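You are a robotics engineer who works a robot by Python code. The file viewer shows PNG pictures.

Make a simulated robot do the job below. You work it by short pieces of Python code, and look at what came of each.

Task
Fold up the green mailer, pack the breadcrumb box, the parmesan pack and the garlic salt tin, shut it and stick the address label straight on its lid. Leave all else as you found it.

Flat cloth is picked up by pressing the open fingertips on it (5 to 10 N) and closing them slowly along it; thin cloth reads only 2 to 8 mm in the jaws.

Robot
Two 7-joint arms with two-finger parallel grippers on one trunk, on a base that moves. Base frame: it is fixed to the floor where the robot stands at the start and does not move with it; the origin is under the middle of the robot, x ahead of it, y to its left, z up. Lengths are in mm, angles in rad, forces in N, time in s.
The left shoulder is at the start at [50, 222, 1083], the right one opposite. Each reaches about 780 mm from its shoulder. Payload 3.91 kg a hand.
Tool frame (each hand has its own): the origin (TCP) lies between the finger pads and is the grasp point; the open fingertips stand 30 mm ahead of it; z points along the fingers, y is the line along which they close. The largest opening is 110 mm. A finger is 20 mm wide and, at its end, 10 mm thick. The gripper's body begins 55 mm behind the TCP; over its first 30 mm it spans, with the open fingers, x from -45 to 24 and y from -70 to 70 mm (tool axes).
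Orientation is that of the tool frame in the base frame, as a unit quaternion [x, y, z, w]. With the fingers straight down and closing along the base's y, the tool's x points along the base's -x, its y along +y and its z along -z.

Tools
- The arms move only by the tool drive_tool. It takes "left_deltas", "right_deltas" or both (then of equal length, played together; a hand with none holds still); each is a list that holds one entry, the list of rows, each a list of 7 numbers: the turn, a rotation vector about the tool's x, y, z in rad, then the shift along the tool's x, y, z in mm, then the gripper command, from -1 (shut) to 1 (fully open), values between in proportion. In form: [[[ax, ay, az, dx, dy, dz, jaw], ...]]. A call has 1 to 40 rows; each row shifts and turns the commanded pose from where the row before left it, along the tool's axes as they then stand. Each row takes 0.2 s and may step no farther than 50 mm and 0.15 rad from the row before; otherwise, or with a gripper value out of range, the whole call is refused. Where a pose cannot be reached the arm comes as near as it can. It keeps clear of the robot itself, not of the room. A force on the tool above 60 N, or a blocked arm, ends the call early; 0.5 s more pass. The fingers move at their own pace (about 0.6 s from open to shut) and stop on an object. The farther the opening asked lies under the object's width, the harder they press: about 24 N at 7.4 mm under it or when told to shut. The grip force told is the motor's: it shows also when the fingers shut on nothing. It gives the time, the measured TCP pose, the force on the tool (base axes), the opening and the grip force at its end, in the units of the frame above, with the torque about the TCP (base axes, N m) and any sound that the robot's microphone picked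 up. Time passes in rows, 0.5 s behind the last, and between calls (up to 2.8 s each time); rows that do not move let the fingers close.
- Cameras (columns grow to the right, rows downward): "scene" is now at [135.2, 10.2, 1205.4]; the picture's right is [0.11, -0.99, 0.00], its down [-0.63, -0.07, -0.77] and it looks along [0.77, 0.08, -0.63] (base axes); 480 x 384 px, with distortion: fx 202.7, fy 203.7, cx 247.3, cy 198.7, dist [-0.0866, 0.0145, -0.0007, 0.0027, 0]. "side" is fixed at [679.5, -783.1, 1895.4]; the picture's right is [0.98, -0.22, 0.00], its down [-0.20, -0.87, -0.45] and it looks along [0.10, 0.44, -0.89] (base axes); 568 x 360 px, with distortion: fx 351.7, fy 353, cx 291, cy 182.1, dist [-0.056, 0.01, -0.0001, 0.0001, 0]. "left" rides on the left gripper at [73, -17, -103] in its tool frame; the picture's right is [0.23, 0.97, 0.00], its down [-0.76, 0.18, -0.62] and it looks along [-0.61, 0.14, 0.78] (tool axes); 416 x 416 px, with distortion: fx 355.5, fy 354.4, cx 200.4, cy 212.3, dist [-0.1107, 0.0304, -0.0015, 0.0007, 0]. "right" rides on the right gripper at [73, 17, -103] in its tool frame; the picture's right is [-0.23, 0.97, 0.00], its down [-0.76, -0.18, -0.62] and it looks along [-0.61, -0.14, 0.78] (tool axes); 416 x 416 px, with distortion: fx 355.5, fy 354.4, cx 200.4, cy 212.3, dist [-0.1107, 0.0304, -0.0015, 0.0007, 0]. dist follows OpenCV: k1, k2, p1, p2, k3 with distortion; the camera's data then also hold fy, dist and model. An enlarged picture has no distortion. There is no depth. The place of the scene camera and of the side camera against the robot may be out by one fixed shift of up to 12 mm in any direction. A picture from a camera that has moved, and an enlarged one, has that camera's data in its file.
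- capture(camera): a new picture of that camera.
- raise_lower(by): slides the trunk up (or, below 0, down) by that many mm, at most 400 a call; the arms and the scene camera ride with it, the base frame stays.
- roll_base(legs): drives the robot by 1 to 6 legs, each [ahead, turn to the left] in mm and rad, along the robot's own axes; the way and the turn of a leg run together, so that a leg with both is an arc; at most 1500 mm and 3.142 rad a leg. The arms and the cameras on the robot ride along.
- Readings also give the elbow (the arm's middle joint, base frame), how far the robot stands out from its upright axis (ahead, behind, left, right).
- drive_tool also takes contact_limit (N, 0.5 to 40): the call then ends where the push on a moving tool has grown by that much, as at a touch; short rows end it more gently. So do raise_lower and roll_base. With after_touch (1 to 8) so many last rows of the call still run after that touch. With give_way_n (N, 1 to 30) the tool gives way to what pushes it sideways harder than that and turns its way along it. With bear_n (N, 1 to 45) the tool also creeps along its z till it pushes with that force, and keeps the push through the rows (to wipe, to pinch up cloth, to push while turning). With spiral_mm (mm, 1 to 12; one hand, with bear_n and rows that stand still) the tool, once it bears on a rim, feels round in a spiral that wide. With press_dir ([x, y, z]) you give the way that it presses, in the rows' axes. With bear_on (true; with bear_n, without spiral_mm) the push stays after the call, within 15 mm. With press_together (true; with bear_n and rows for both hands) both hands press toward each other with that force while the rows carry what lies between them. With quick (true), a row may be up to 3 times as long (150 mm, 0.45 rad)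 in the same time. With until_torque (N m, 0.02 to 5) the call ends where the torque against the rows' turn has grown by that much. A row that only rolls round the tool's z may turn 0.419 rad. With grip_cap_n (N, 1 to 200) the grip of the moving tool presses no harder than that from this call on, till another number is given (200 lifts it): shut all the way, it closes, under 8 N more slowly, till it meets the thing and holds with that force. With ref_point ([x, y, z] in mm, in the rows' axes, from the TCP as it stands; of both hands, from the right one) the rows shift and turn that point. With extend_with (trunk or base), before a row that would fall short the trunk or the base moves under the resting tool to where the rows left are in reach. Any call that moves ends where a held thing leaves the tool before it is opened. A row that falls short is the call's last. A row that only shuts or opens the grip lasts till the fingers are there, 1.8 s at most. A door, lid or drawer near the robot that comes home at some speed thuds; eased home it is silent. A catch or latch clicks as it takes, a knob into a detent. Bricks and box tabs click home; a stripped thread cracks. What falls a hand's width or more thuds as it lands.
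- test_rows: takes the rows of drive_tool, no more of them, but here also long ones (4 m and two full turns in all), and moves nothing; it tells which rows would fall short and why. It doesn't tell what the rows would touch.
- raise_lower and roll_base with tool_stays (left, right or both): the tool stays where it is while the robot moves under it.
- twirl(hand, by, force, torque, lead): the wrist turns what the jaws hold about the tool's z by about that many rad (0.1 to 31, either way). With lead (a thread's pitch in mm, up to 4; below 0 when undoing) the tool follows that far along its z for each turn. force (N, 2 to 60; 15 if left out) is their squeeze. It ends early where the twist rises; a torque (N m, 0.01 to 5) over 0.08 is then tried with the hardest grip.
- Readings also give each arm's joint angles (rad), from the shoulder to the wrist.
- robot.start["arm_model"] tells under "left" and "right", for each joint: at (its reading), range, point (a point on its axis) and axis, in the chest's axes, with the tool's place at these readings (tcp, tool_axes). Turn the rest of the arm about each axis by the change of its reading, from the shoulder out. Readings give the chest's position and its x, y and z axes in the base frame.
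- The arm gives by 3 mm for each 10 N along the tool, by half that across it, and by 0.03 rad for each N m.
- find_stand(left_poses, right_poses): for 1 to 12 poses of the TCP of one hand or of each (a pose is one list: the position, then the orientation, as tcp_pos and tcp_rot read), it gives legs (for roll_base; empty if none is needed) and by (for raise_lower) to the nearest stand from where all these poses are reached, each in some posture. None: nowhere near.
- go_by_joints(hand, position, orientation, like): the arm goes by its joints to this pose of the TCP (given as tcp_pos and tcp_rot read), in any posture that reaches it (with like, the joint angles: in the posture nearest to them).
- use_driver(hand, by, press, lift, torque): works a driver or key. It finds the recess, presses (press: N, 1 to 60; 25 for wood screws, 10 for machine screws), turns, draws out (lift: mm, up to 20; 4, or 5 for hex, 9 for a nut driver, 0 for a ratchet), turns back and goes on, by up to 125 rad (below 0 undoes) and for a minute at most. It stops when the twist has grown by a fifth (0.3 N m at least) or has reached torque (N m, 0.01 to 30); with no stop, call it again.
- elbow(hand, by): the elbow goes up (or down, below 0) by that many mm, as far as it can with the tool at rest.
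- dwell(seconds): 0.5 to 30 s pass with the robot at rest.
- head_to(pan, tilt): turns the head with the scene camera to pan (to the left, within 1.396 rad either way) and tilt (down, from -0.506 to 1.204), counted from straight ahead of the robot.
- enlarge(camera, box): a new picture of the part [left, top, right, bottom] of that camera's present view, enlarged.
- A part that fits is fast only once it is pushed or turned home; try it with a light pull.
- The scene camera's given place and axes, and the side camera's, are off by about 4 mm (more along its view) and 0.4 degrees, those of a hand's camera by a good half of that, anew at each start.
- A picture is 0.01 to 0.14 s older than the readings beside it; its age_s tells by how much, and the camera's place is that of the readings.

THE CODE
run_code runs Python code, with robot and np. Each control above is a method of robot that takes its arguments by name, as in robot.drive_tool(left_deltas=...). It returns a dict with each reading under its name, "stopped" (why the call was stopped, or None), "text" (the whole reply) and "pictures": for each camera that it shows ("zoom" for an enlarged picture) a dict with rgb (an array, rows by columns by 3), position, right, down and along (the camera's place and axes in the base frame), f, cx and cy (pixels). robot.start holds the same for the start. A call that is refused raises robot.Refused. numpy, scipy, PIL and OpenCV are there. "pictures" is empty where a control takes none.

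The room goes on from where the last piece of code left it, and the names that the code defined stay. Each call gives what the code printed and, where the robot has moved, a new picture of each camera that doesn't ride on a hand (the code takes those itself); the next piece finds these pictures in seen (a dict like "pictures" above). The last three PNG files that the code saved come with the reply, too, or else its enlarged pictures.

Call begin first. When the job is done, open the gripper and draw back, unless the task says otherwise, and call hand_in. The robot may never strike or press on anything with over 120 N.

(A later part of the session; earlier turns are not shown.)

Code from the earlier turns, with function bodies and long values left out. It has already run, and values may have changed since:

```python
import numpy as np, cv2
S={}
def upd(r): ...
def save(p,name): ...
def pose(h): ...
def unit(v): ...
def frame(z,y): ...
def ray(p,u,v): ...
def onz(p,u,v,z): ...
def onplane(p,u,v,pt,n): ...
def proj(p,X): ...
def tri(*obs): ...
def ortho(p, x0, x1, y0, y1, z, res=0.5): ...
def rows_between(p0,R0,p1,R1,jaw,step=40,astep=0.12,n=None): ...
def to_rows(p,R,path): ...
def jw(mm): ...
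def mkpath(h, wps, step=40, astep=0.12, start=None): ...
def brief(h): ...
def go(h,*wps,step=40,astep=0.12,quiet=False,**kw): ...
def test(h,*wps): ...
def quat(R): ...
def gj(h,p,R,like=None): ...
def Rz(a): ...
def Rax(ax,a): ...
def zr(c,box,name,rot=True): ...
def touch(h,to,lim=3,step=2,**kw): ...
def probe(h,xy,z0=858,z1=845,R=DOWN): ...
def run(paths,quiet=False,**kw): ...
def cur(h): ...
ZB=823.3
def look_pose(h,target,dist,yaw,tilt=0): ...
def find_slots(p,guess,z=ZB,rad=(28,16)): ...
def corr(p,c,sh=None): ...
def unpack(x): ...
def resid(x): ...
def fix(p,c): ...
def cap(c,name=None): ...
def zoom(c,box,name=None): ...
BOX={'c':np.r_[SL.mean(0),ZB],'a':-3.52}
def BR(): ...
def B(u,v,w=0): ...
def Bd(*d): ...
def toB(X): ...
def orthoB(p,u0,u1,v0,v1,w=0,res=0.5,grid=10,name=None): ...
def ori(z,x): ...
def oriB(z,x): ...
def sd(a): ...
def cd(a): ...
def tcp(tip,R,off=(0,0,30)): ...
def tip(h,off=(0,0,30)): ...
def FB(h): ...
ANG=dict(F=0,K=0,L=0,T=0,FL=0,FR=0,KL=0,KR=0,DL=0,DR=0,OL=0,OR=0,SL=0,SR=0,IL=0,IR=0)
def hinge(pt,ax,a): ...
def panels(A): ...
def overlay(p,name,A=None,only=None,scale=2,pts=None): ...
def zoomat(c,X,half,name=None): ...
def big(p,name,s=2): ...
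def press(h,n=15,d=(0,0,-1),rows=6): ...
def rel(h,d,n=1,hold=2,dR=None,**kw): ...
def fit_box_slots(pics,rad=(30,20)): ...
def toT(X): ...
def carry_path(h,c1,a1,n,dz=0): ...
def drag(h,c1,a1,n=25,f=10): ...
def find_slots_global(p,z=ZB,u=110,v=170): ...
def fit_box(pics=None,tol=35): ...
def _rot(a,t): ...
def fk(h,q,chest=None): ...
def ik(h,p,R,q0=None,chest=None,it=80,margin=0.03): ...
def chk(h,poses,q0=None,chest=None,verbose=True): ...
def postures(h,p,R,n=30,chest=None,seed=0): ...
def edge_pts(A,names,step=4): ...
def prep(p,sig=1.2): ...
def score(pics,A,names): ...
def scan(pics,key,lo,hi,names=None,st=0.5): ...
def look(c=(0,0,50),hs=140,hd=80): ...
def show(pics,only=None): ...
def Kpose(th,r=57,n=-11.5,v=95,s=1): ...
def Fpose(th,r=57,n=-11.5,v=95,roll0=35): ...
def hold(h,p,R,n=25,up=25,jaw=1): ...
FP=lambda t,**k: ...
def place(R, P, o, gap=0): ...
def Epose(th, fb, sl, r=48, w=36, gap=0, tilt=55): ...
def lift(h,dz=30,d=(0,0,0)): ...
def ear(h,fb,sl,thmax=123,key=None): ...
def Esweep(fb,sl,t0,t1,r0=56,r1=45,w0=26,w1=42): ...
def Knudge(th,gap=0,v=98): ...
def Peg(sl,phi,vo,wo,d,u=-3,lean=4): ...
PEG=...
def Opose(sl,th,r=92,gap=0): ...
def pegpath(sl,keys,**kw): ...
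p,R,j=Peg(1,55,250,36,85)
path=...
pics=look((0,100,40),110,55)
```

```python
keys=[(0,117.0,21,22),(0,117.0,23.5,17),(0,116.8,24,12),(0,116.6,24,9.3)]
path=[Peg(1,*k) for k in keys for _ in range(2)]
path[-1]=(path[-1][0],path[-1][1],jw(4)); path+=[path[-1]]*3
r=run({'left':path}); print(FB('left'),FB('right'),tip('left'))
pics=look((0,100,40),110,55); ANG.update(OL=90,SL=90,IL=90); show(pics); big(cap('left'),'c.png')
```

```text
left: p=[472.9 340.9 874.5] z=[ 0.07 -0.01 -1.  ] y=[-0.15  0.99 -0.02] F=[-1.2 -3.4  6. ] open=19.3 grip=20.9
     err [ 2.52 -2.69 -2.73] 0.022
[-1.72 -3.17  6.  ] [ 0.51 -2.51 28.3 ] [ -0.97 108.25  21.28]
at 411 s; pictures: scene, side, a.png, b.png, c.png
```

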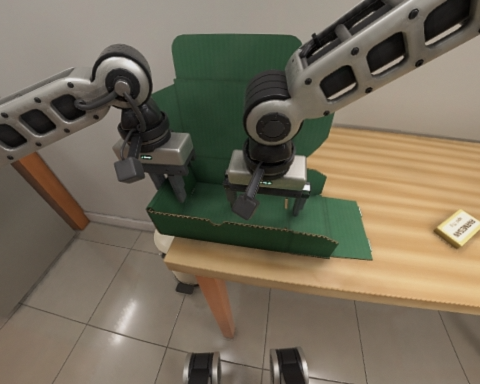

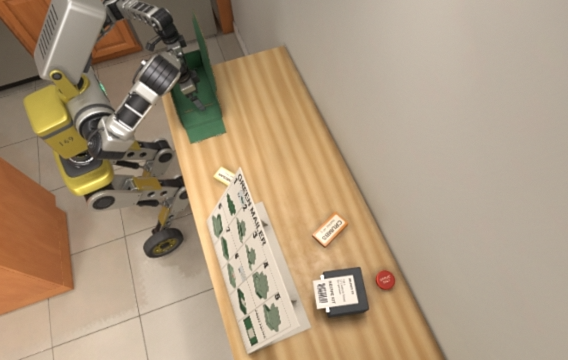

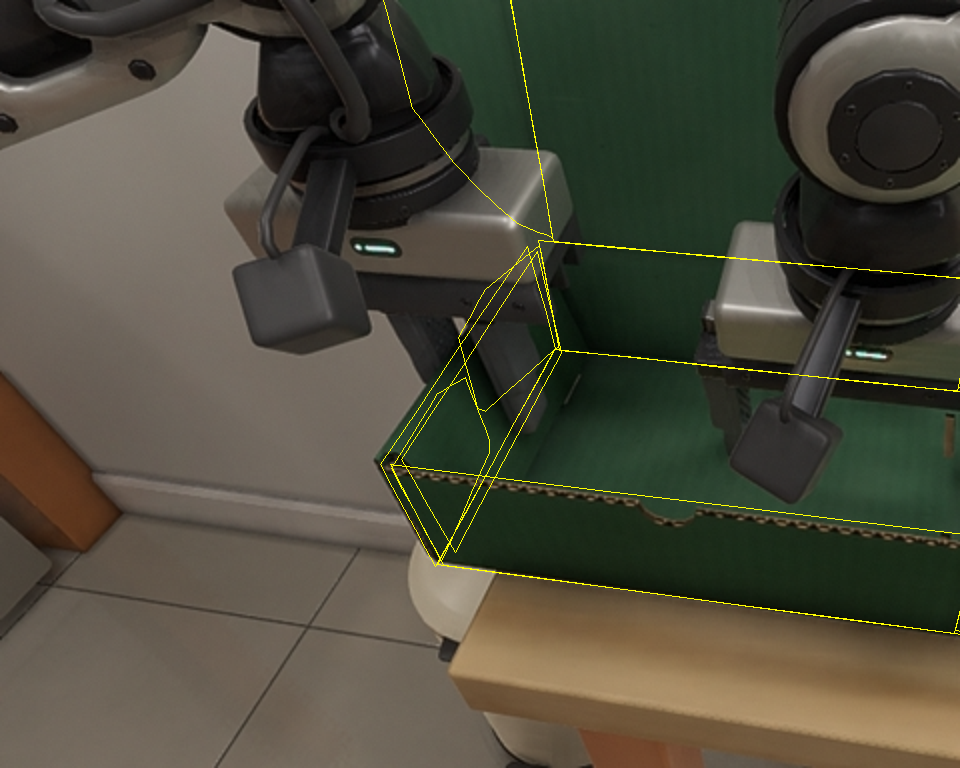

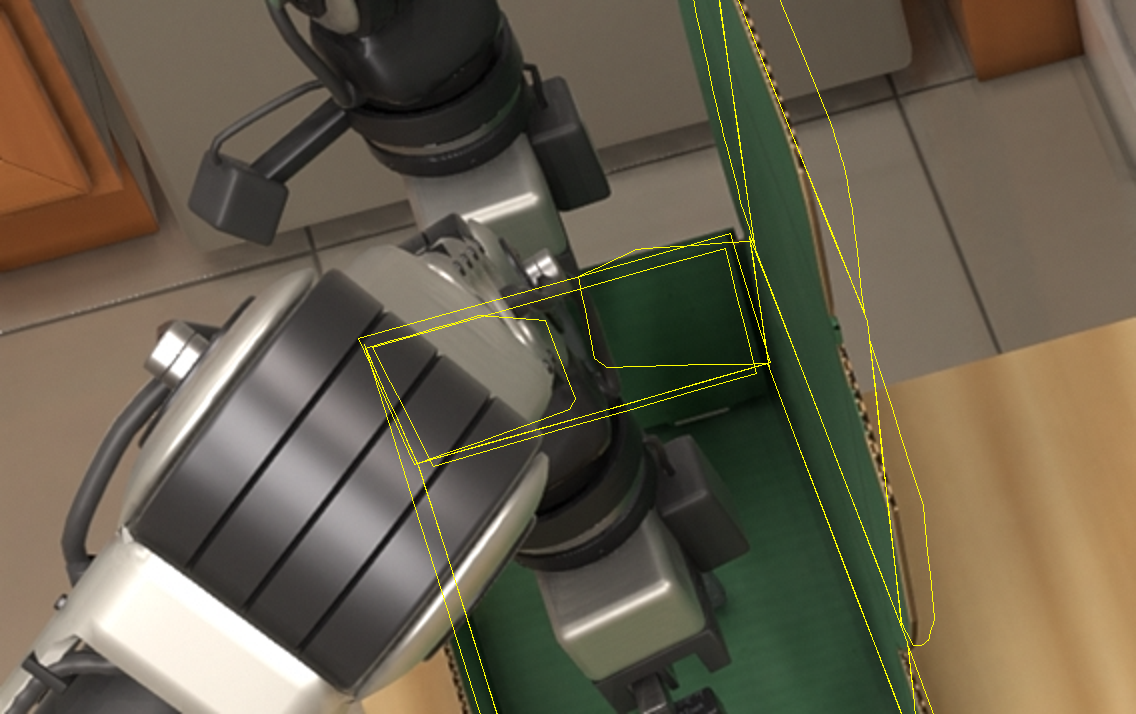

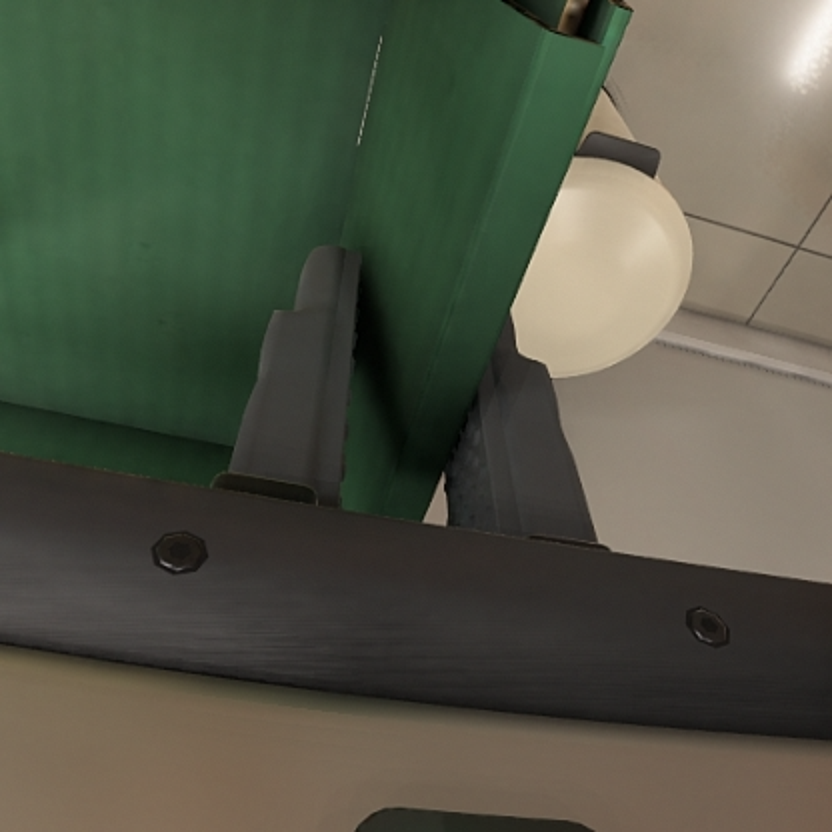

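```python
keys=[(0,118,21,25),(0,118,21,25),(0,118,16,25),(0,118,11,25),(0,118,7,25),(0,118,5,25),(0,118,5,25)]
r=run({'left':[Peg(1,*k) for k in keys]},contact_limit=12); print(FB('left'),tip('left'))
p,R=pose('left')
path=[(p+Bd(0,dv,dw),R,-1) for dv,dw in ((0.5,0.5),(1.5,1),(2.5,1.5),(3,2),(3,2),(3,2))]
r=run({'left':path}); print(FB('left'),FB('right'),tip('left'))
big(cap('left'),'c.png')
```

```text
left: p=[470.4 337.  859.9] z=[ 0.06  0.02 -1.  ] y=[-0.15  0.99  0.01] F=[ 0.8 -3.3  7.2] open=26.9 grip=3.2
[ 0.27 -3.38  7.2 ] [ -4.22 105.7    6.66]
  left: p=[470.7 344.9 859.8] z=[ 0.07  0.02 -1.  ] y=[-0.15  0.99  0.01] F=[3.1 8.2 5.4] open=8.8 grip=24.4
     err [ 0.77  4.94 -2.1 ] 0.009
[4.36 7.61 5.4 ] [ 0.78 -3.37 30.  ] [ -2.43 113.56   6.58]
at 414 s; pictures: scene, side, c.png
```

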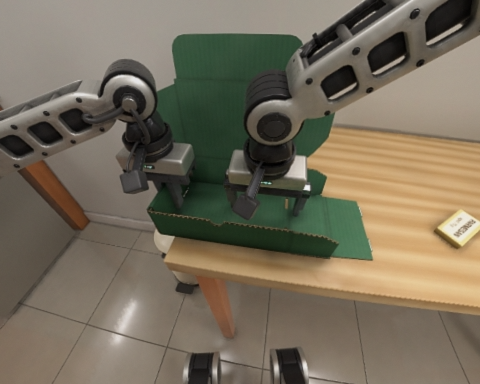

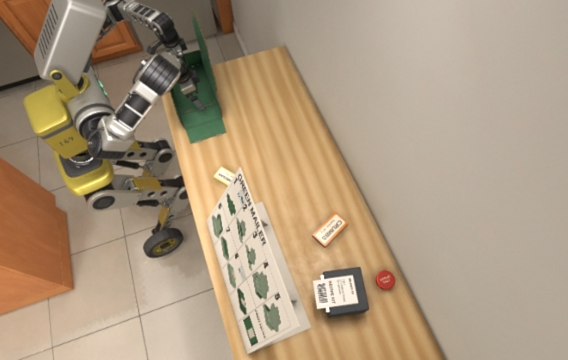

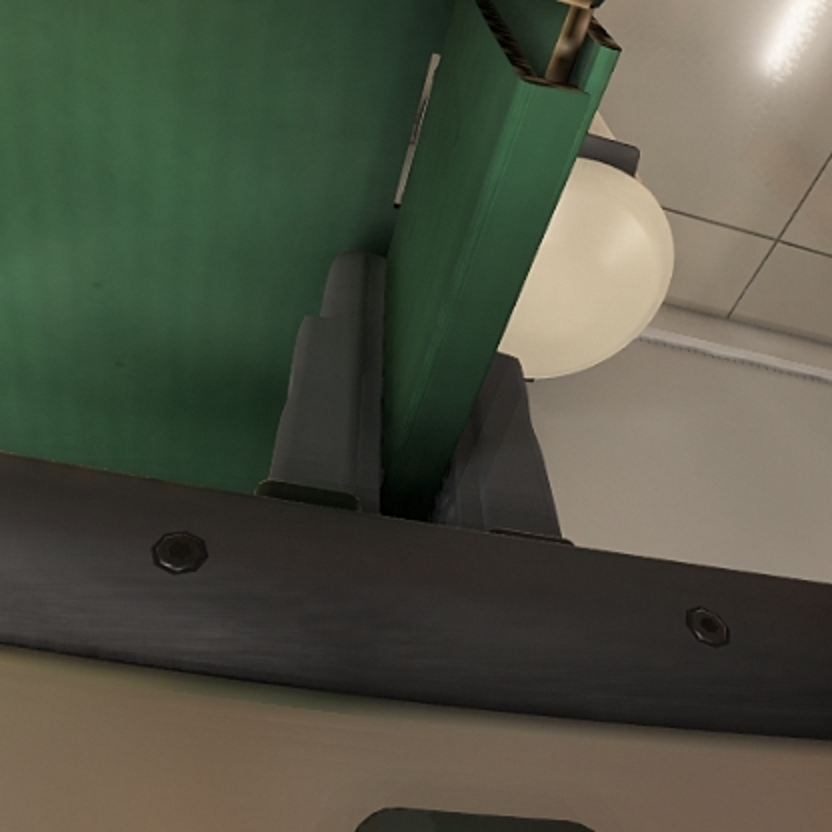

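```python
print(r['text']); print(r.keys())
big(zoom('left',[160,0,320,160]),'a.png')
big(zoomat('scene',B(30,108,5),40),'b.png')
```

```text
t: 413.9
left_tcp_pos: [470.7, 344.9, 859.8]
left_tcp_rot: [-0.077, 0.996, 0.009, 0.035]
left_wrist_force: [3.1, 8.2, 5.4]
left_mean force: [0.53, 7.13, 5.0]
left_wrist_torque: [-0.7, 0.04, -0.16]
left_opening: 8.8
left_finger_force: 24.4
left_joint angles: [1.456, 0.667, -1.325, 1.951, -1.658, 1.744, -2.089]
left_elbow: [268.2, 548.3, 993.7]
right_tcp_pos: [512.9, 170.1, 853.1]
right_tcp_rot: [-0.077, 0.991, 0.009, 0.109]
right_wrist_force: [1.3, -3.2, 30.0]
right_mean force: [1.25, -3.78, 29.03]
right_still pressing with: 28
right_wrist_torque: [-0.15, 0.05, 0.01]
right_opening: 109.8
right_finger_force: 0.0
right_joint angles: [2.325, 0.192, -2.276, 2.005, 1.908, -0.909, 1.698]
right_elbow: [483.2, -65.3, 1208.1]
left joints allow a turn about the tool's z of: [0.873, -5.061]
trunk travel left (down, up): [-258.0, 224.0]
robot x, y, heading: [132.3, 84.6, 0.361]
stands out: [453.0, 293.0, 456.0, 330.0]
chest position: [130.2, 81.1, 1017.2]
chest axes: [[0.9351, 0.3544, 0.0018], [-0.3544, 0.9351, -0.0005], [-0.0019, -0.0002, 1.0]]
head pan, tilt: [-0.051, 0.799]
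dict_keys(['stopped', 'text', 't', 'left_tcp_pos', 'left_tcp_rot', 'left_wrist_force', 'left_mean force', 'left_wrist_torque', 'left_opening', 'left_finger_force', 'left_joint angles', 'left_elbow', 'right_tcp_pos', 'right_tcp_rot', 'right_wrist_force', 'right_mean force', 'right_still pressing with', 'right_wrist_torque', 'right_opening', 'right_finger_force', 'right_joint angles', 'right_elbow', "left joints allow a turn about the tool's z of", 'trunk travel left (down, up)', 'robot x, y, heading', 'stands out', 'chest position', 'chest axes', 'head pan, tilt', 'pictures'])
at 414 s; pictures: a.png, b.png
```

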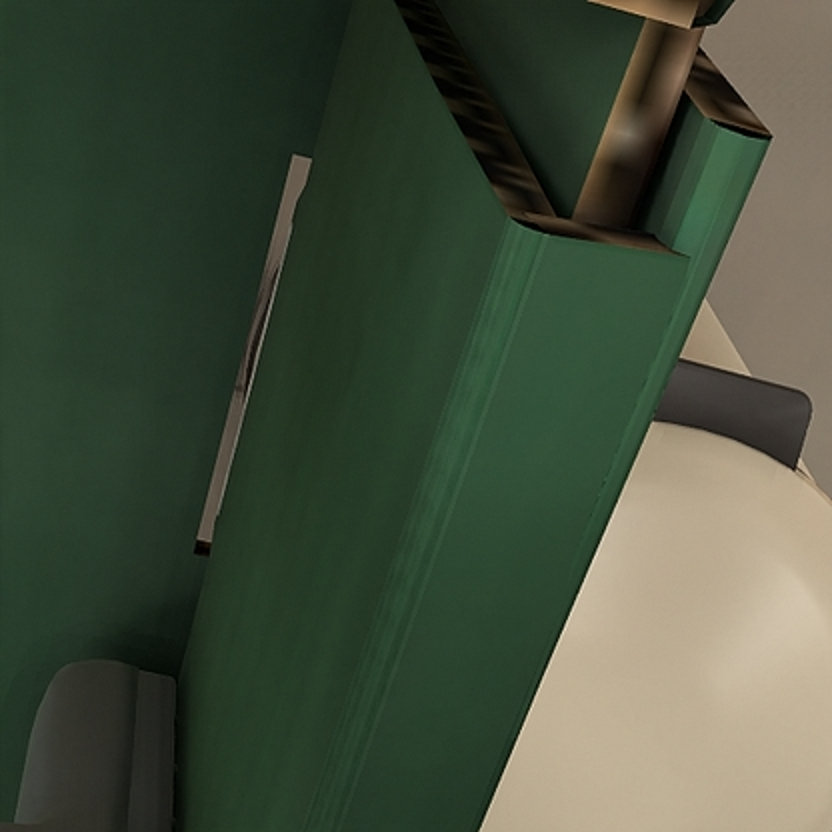

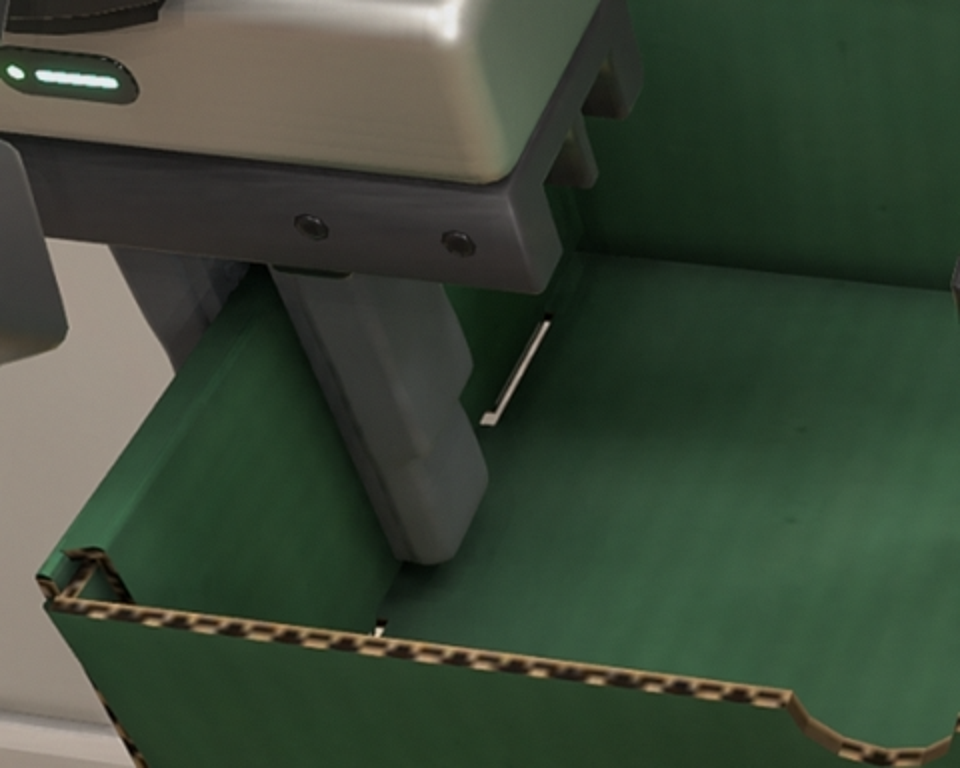

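```python
p,R=pose('left')
path=[(p+Bd(0,dv,dw),R,-1) for dv,dw in ((1,-1),(2,-2),(2,-3),(2,-4),(2,-4),(2,-4))]
r=run({'left':path}); print(FB('left'),FB('right'),tip('left'),S['left_wrist_torque'])
big(zoom('left',[160,0,320,160]),'a.png')
p,R=pose('left')
r=run({'left':[(p,R,jw(9))]*5}); print(FB('left'),FB('right'),tip('left'),S['left_wrist_torque'])
big(zoom('left',[160,0,320,160]),'b.png')
big(zoomat('scene',B(30,108,5),40),'c.png')
```

```text
left: p=[470.6 344.9 859.7] z=[ 0.07  0.02 -1.  ] y=[-0.15  0.99  0.01] F=[-2.2  2.  13.1] open=8.8 grip=23.5
     err [ 0.22 -1.97  3.9 ] 0.0
[-1.86  2.32 13.1 ] [ 1.95 -1.73 28.4 ] [ -2.53 113.57   6.48] [-0.51, 0.09, -0.15]
  left: p=[470.1 344.3 859.9] z=[ 0.07  0.02 -1.  ] y=[-0.15  0.99  0.01] F=[-0.5 -1.7 -1. ] open=10.6 grip=4.0
[-0.76 -1.6  -1.  ] [ 0.74 -2.35 27.4 ] [ -3.19 112.95   6.67] [-0.2, -0.04, -0.03]
at 417 s; pictures: scene, side, a.png, b.png, c.png
```

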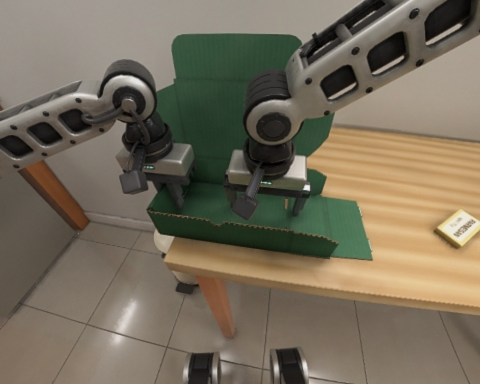

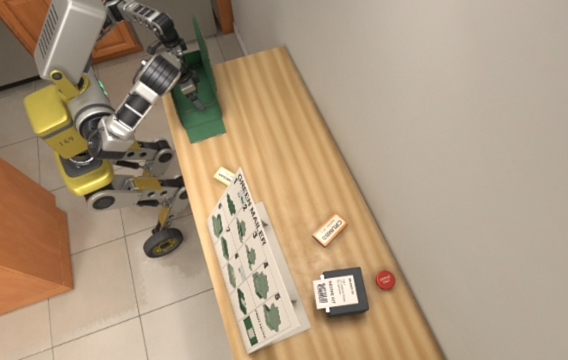

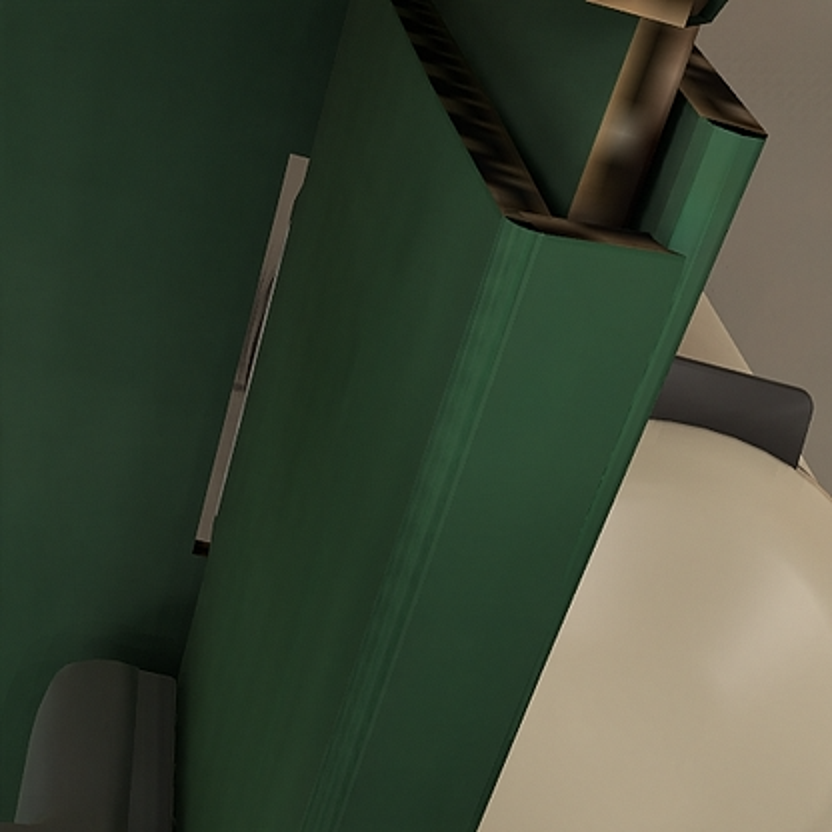

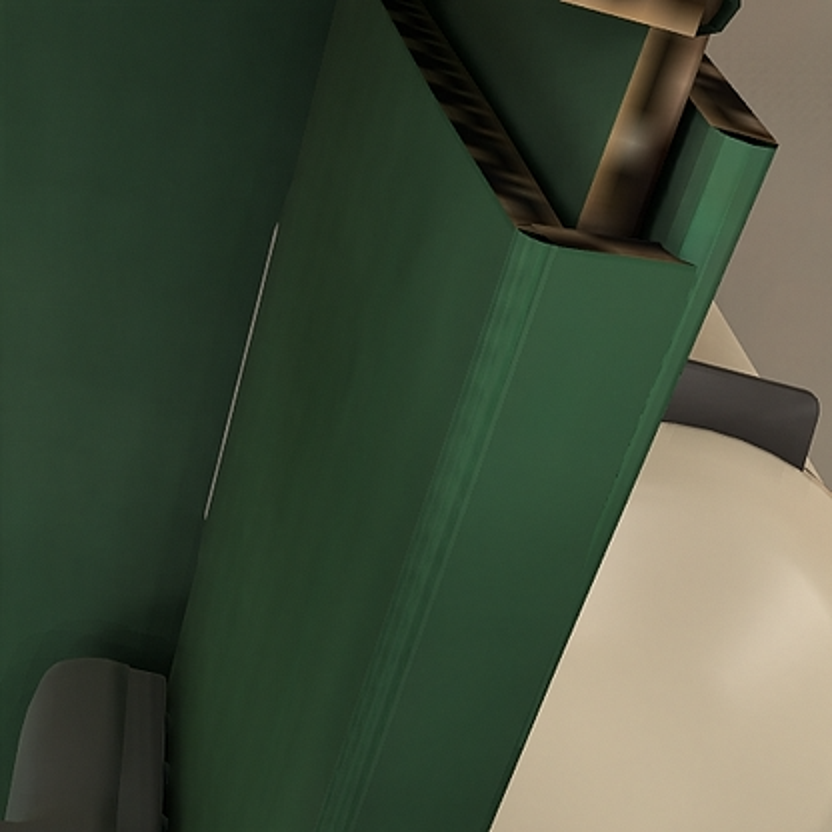

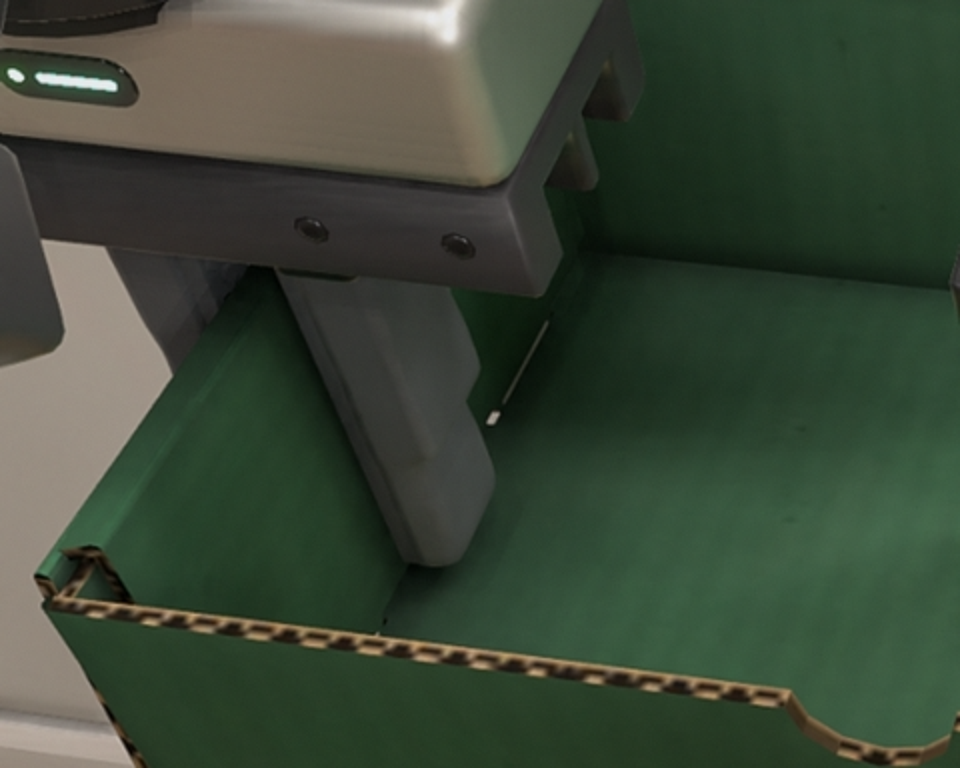

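```python
p,R=pose('left'); run({'left':[(p,R,-1)]*4})
lift('right',25); p,R=pose('right'); go('right',(p+[0,0,70],R),(p+Bd(-20,-90,80),R),step=20,quiet=True)
c1=B(0,-38); path=carry_path('left',c1,BOX['a'],12,dz=0.5); run({'left':path+[path[-1]]*2}); BOX['c']=np.r_[c1[:2],ZB]
fit_box(); print(toT(B(75,117)),toT(B(-75,117)),tip('left'))
pics=look((0,0,60),150,70); ANG.update(SL=65,IL=115); scan(pics,'K',75,100,['DL','DR','T']); scan(pics,'F',80,100,['F','FR']); show(pics)
```

```text
left: p=[470.1 344.7 859.1] z=[ 0.07  0.02 -1.  ] y=[-0.15  0.99  0.01] F=[-0.1  0.7  0.5] open=8.7 grip=23.8
  left: p=[476.1 308.2 860.4] z=[ 0.07  0.02 -1.  ] y=[-0.15  0.99  0.01] F=[-0.2  0.1 -0.5] open=8.7 grip=24.1
box [500.7  197.53   8.89] [2 2 3] rms 0.21
[197.89  -5.72] [47.9  -7.79] [ -5.13 113.46   7.17]
K = 86.5 score 0.229 next 0.097 at 93.0
F = 88.0 score 0.515 next 0.273 at 81.5
at 425 s; pictures: scene, side, a.png, b.png
```

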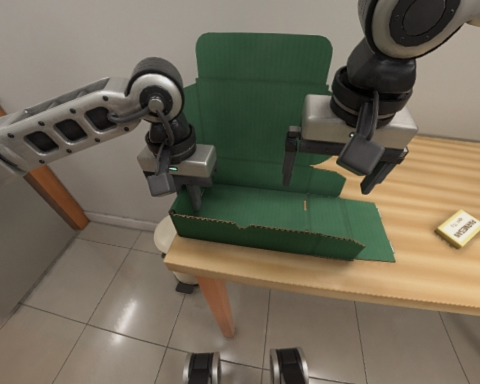

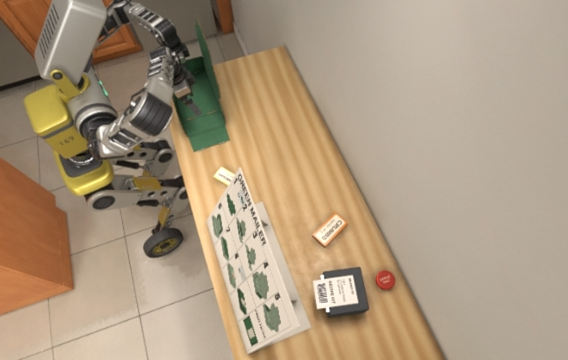

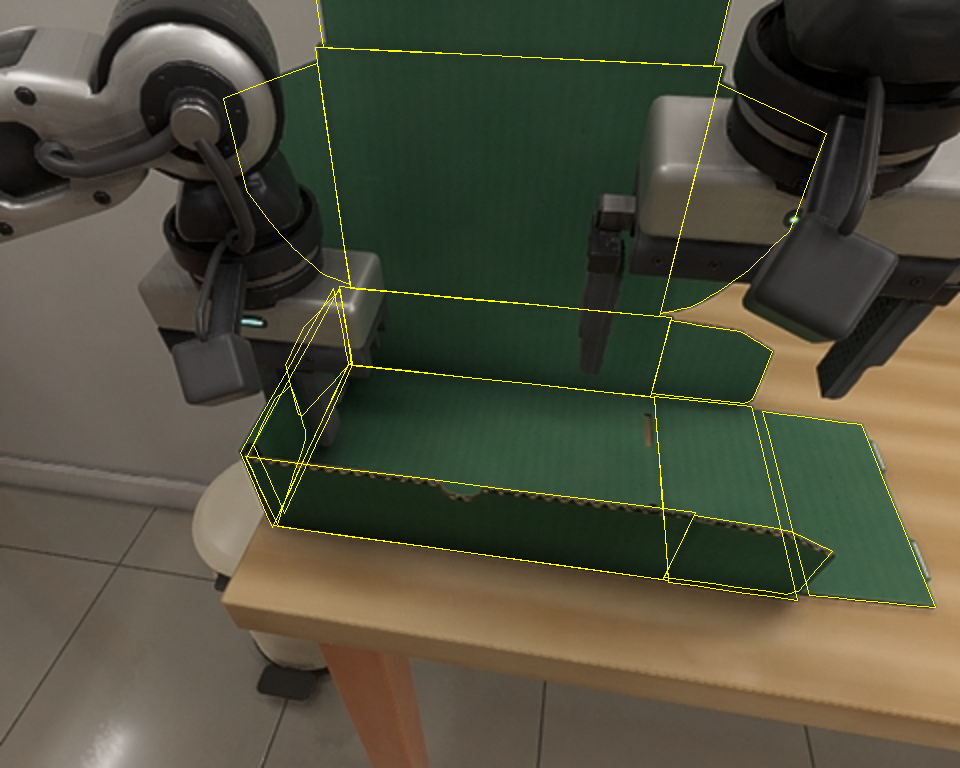

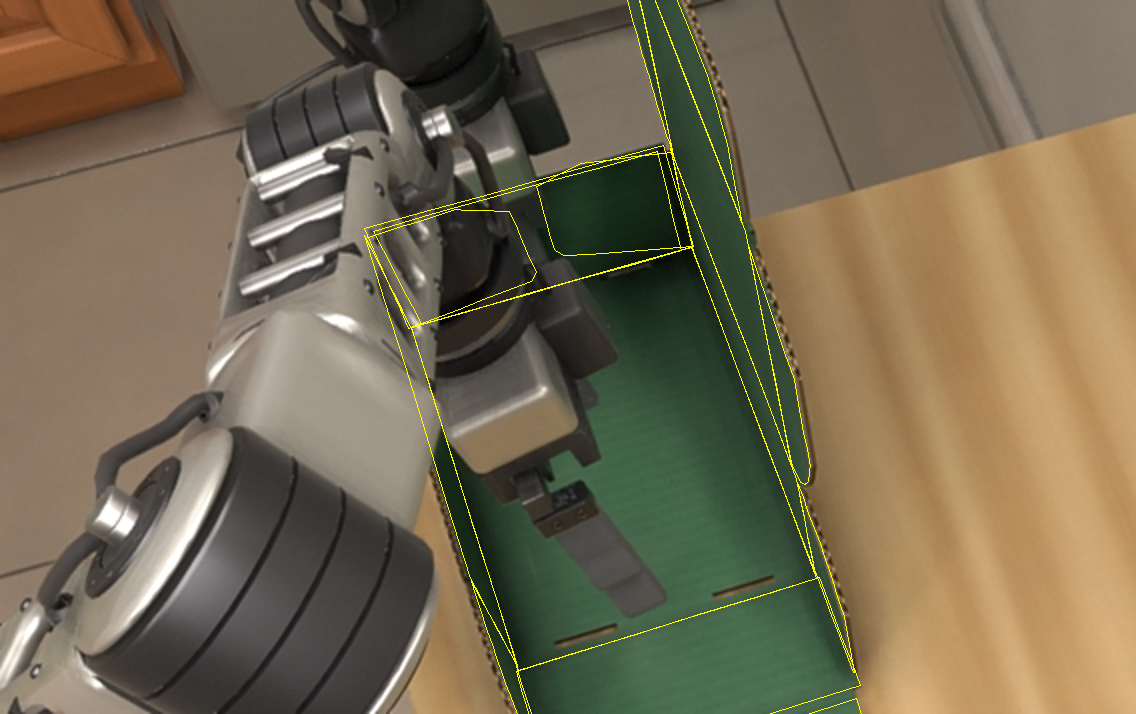

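```python
RH2=oriB((sd(12),0,-cd(12)),(-1,0,0)); pH2=tcp(B(5,-66,0),RH2,(10,0,30)); hold('right',pH2,RH2,22)
def Palm(sl,lean,u,w,v=112.2):
    R=oriB((sd(lean),0,-cd(lean)),(-1,0,0)); return tcp(B(u,sl*v,w),R),R
p,R=pose('left'); run({'left':[(p,R,jw(10.5))]*3})
wp=[(*Palm(1,4+30*s,-5+27*s,7+15*s),jw(10.5)) for s in np.linspace(0.1,1,10)]
test('left',*wp)
r=go('left',*wp,step=4,astep=0.04,contact_limit=10); print(tip('left'))
p,R=pose('left'); run({'left':[(p,R,-1)]*4})
big(cap('left'),'a.png'); big(zoomat('scene',B(0,108,50),70),'b.png')
```

```text
>> stopped in row 7 (right hand): the force on the tool changed by as much as was asked; the commanded pose now lies on the row's line, as far along as the tool got
  right: p=[519.  132.9 854.1] z=[ 0.21  0.03 -0.98] y=[-0.16  0.99  0.  ] F=[-1.9 -2.5 21.3] open=109.1 grip=0.0
  torque [-0.08, 0.15, -0.02] tip [ 14.39 -66.63   1.47]
  left: p=[476.2 307.  860.6] z=[ 0.07  0.01 -1.  ] y=[-0.15  0.99  0.  ] F=[-1.5 -1.3  2.8] open=11.1 grip=1.5
10 rows: every row is in reach
  left: p=[488.9 309.1 868.4] z=[ 0.55  0.09 -0.83] y=[-0.15  0.99  0.01] F=[-0.2 -0.8 -0.4] open=11.1 grip=1.3
[ 22.25 112.2   20.16]
  left: p=[488.9 309.6 868.5] z=[ 0.55  0.09 -0.83] y=[-0.15  0.99  0.  ] F=[-0.8  0.5 -2.7] open=8.9 grip=24.1
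at 436 s; pictures: scene, side, a.png, b.png
```

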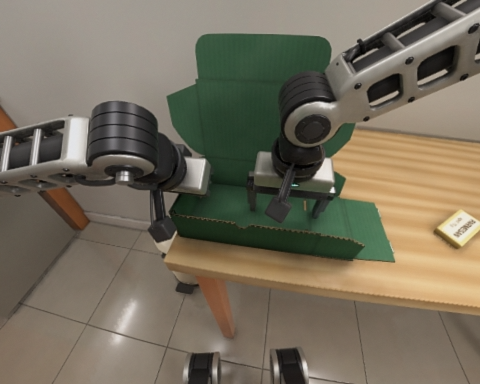

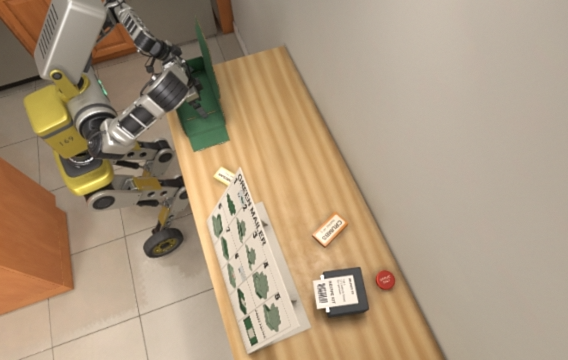

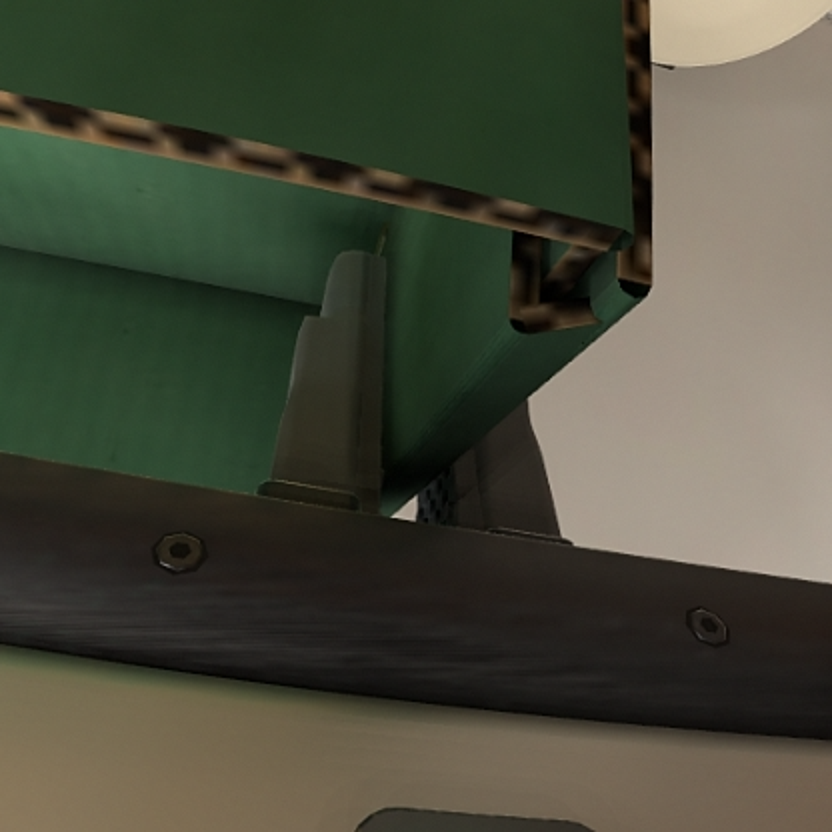

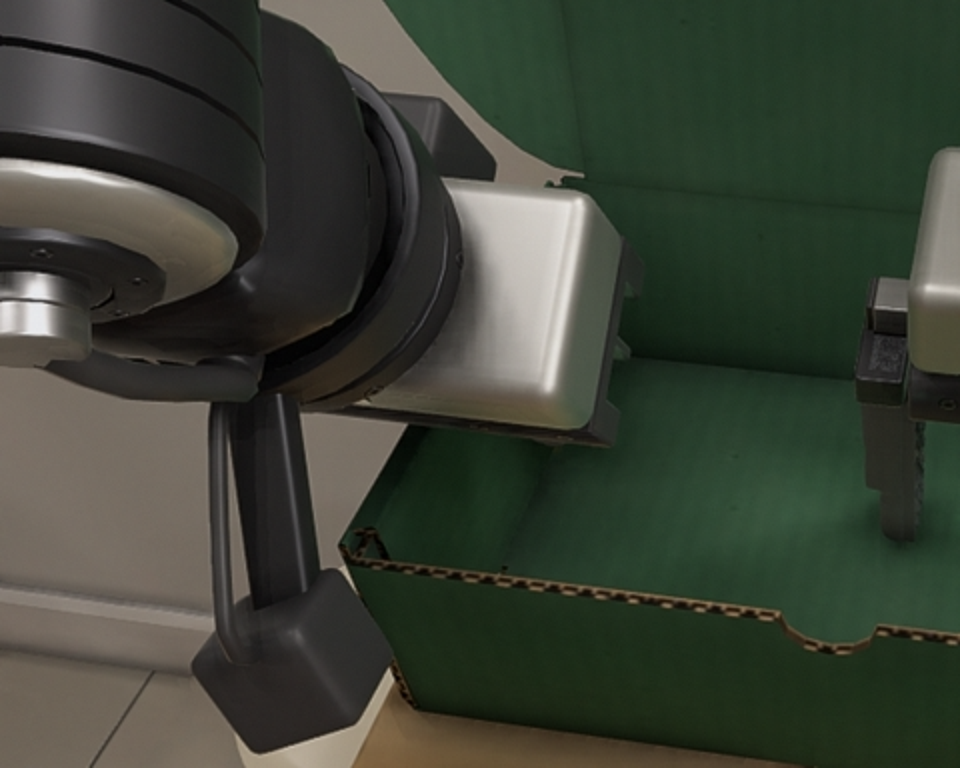

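```python
p,R=pose('left'); run({'left':[(p,R,-1)]*3},grip_cap_n=12)
for i in range(10):
    r=rel('left',(0,0,-2.5),n=2); print('   open',S['left_opening'],S['left_finger_force'],S['left_wrist_torque'])
    if FB('left')[2]>30 or 'click' in r['text']: break
big(cap('left'),'a.png'); big(zoomat('scene',B(-50,108,50),40),'b.png')
```

```text
left: p=[488.1 309.9 869.1] z=[ 0.55  0.08 -0.83] y=[-0.15  0.99  0.  ] F=[-0.9 -0.4 -2.8] open=8.7 grip=12.6
left tip [ 21.66 112.87  20.91] F [ 0.08 -0.11  3.9 ]
   open 8.7 12.6 [-0.05, 0.21, 0.02]
left tip [ 21.81 112.83  20.65] F [-0.78  0.83  9.2 ]
   open 8.8 12.6 [0.0, 0.14, -0.03]
left tip [ 22.59 111.98  19.15] F [-2.08  0.93 12.3 ]
   open 9.2 13.7 [-0.04, 0.17, -0.03]
  >> heard: click, click
left tip [ 22.04 112.48  19.3 ] F [-0.48  0.18 15.4 ]
   open 9.3 13.4 [-0.02, 0.11, -0.03]
at 441 s; pictures: scene, side, a.png, b.png
```

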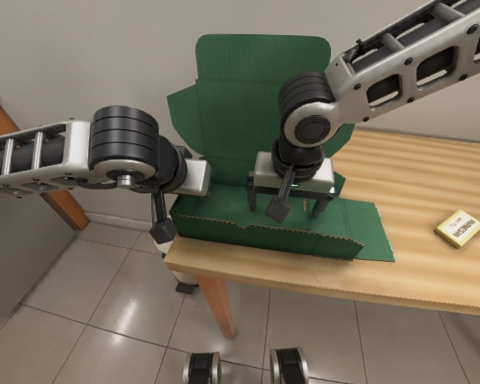

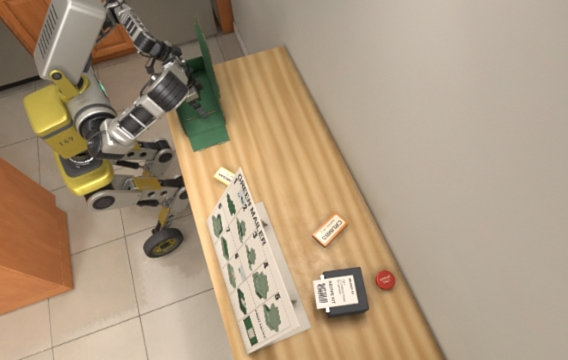

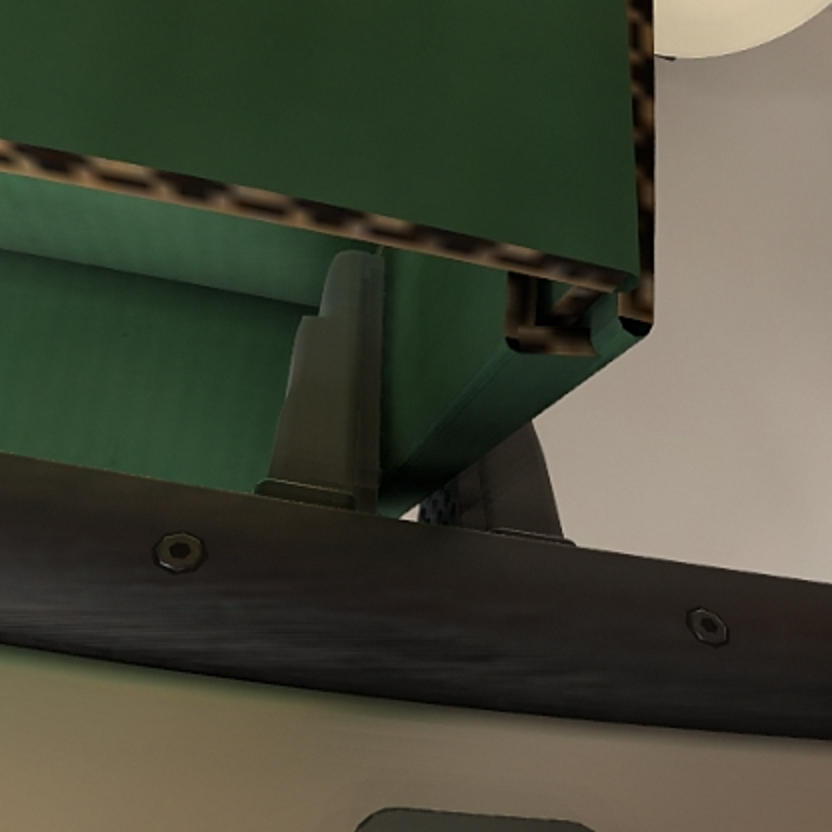

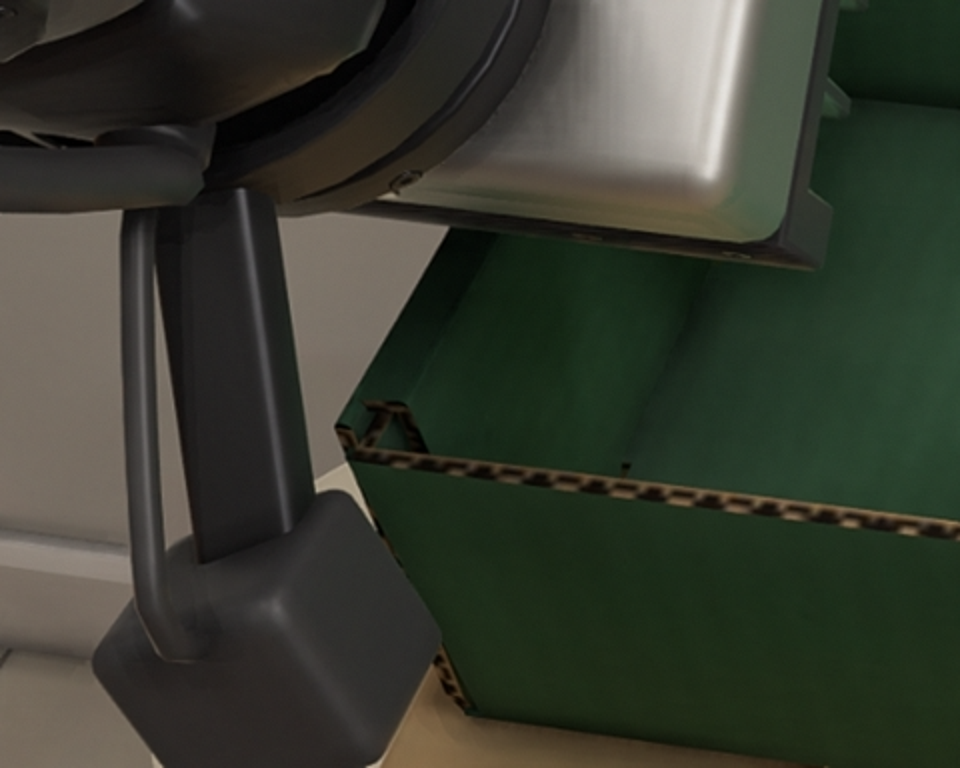

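```python
for i in range(3):
    r=rel('left',(0,0,-2.5),n=2)
    if FB('left')[2]>22: break
p,R=pose('left'); run({'left':[(p,R,jw(22))]*4},grip_cap_n=200)
go('left',(*Palm(1,30,15,35),jw(22)),(*Palm(1,6,-3,30),jw(22)),step=5,astep=0.06)
big(cap('left'),'a.png'); ANG.update(OL=90,SL=90,IL=90,KL=90,FL=90)
overlay(zoomat('scene',B(0,108,40),70),'b.png',only=['OL','IL','base'])
```

```text
left tip [ 22.32 111.2   16.9 ] F [ 1.18 -0.89 13.6 ]
left tip [ 23.   111.45  13.56] F [ 0.15  0.99 12.7 ]
left tip [ 22.77 111.9   12.5 ] F [-0.22  1.86 15.  ]
  left: p=[489.1 309.3 860.6] z=[ 0.56  0.09 -0.82] y=[-0.15  0.99  0.  ] F=[0.  1.7 1.3] open=22.2 grip=0.1
  left: p=[476.5 307.3 875.1] z=[ 0.09  0.02 -1.  ] y=[-0.16  0.99  0.  ] F=[0.7 0.6 0.5] open=22.2 grip=0.0
     err [-0.8  -0.14 -8.04] 0.009
at 448 s; pictures: scene, side, a.png, b.png
```

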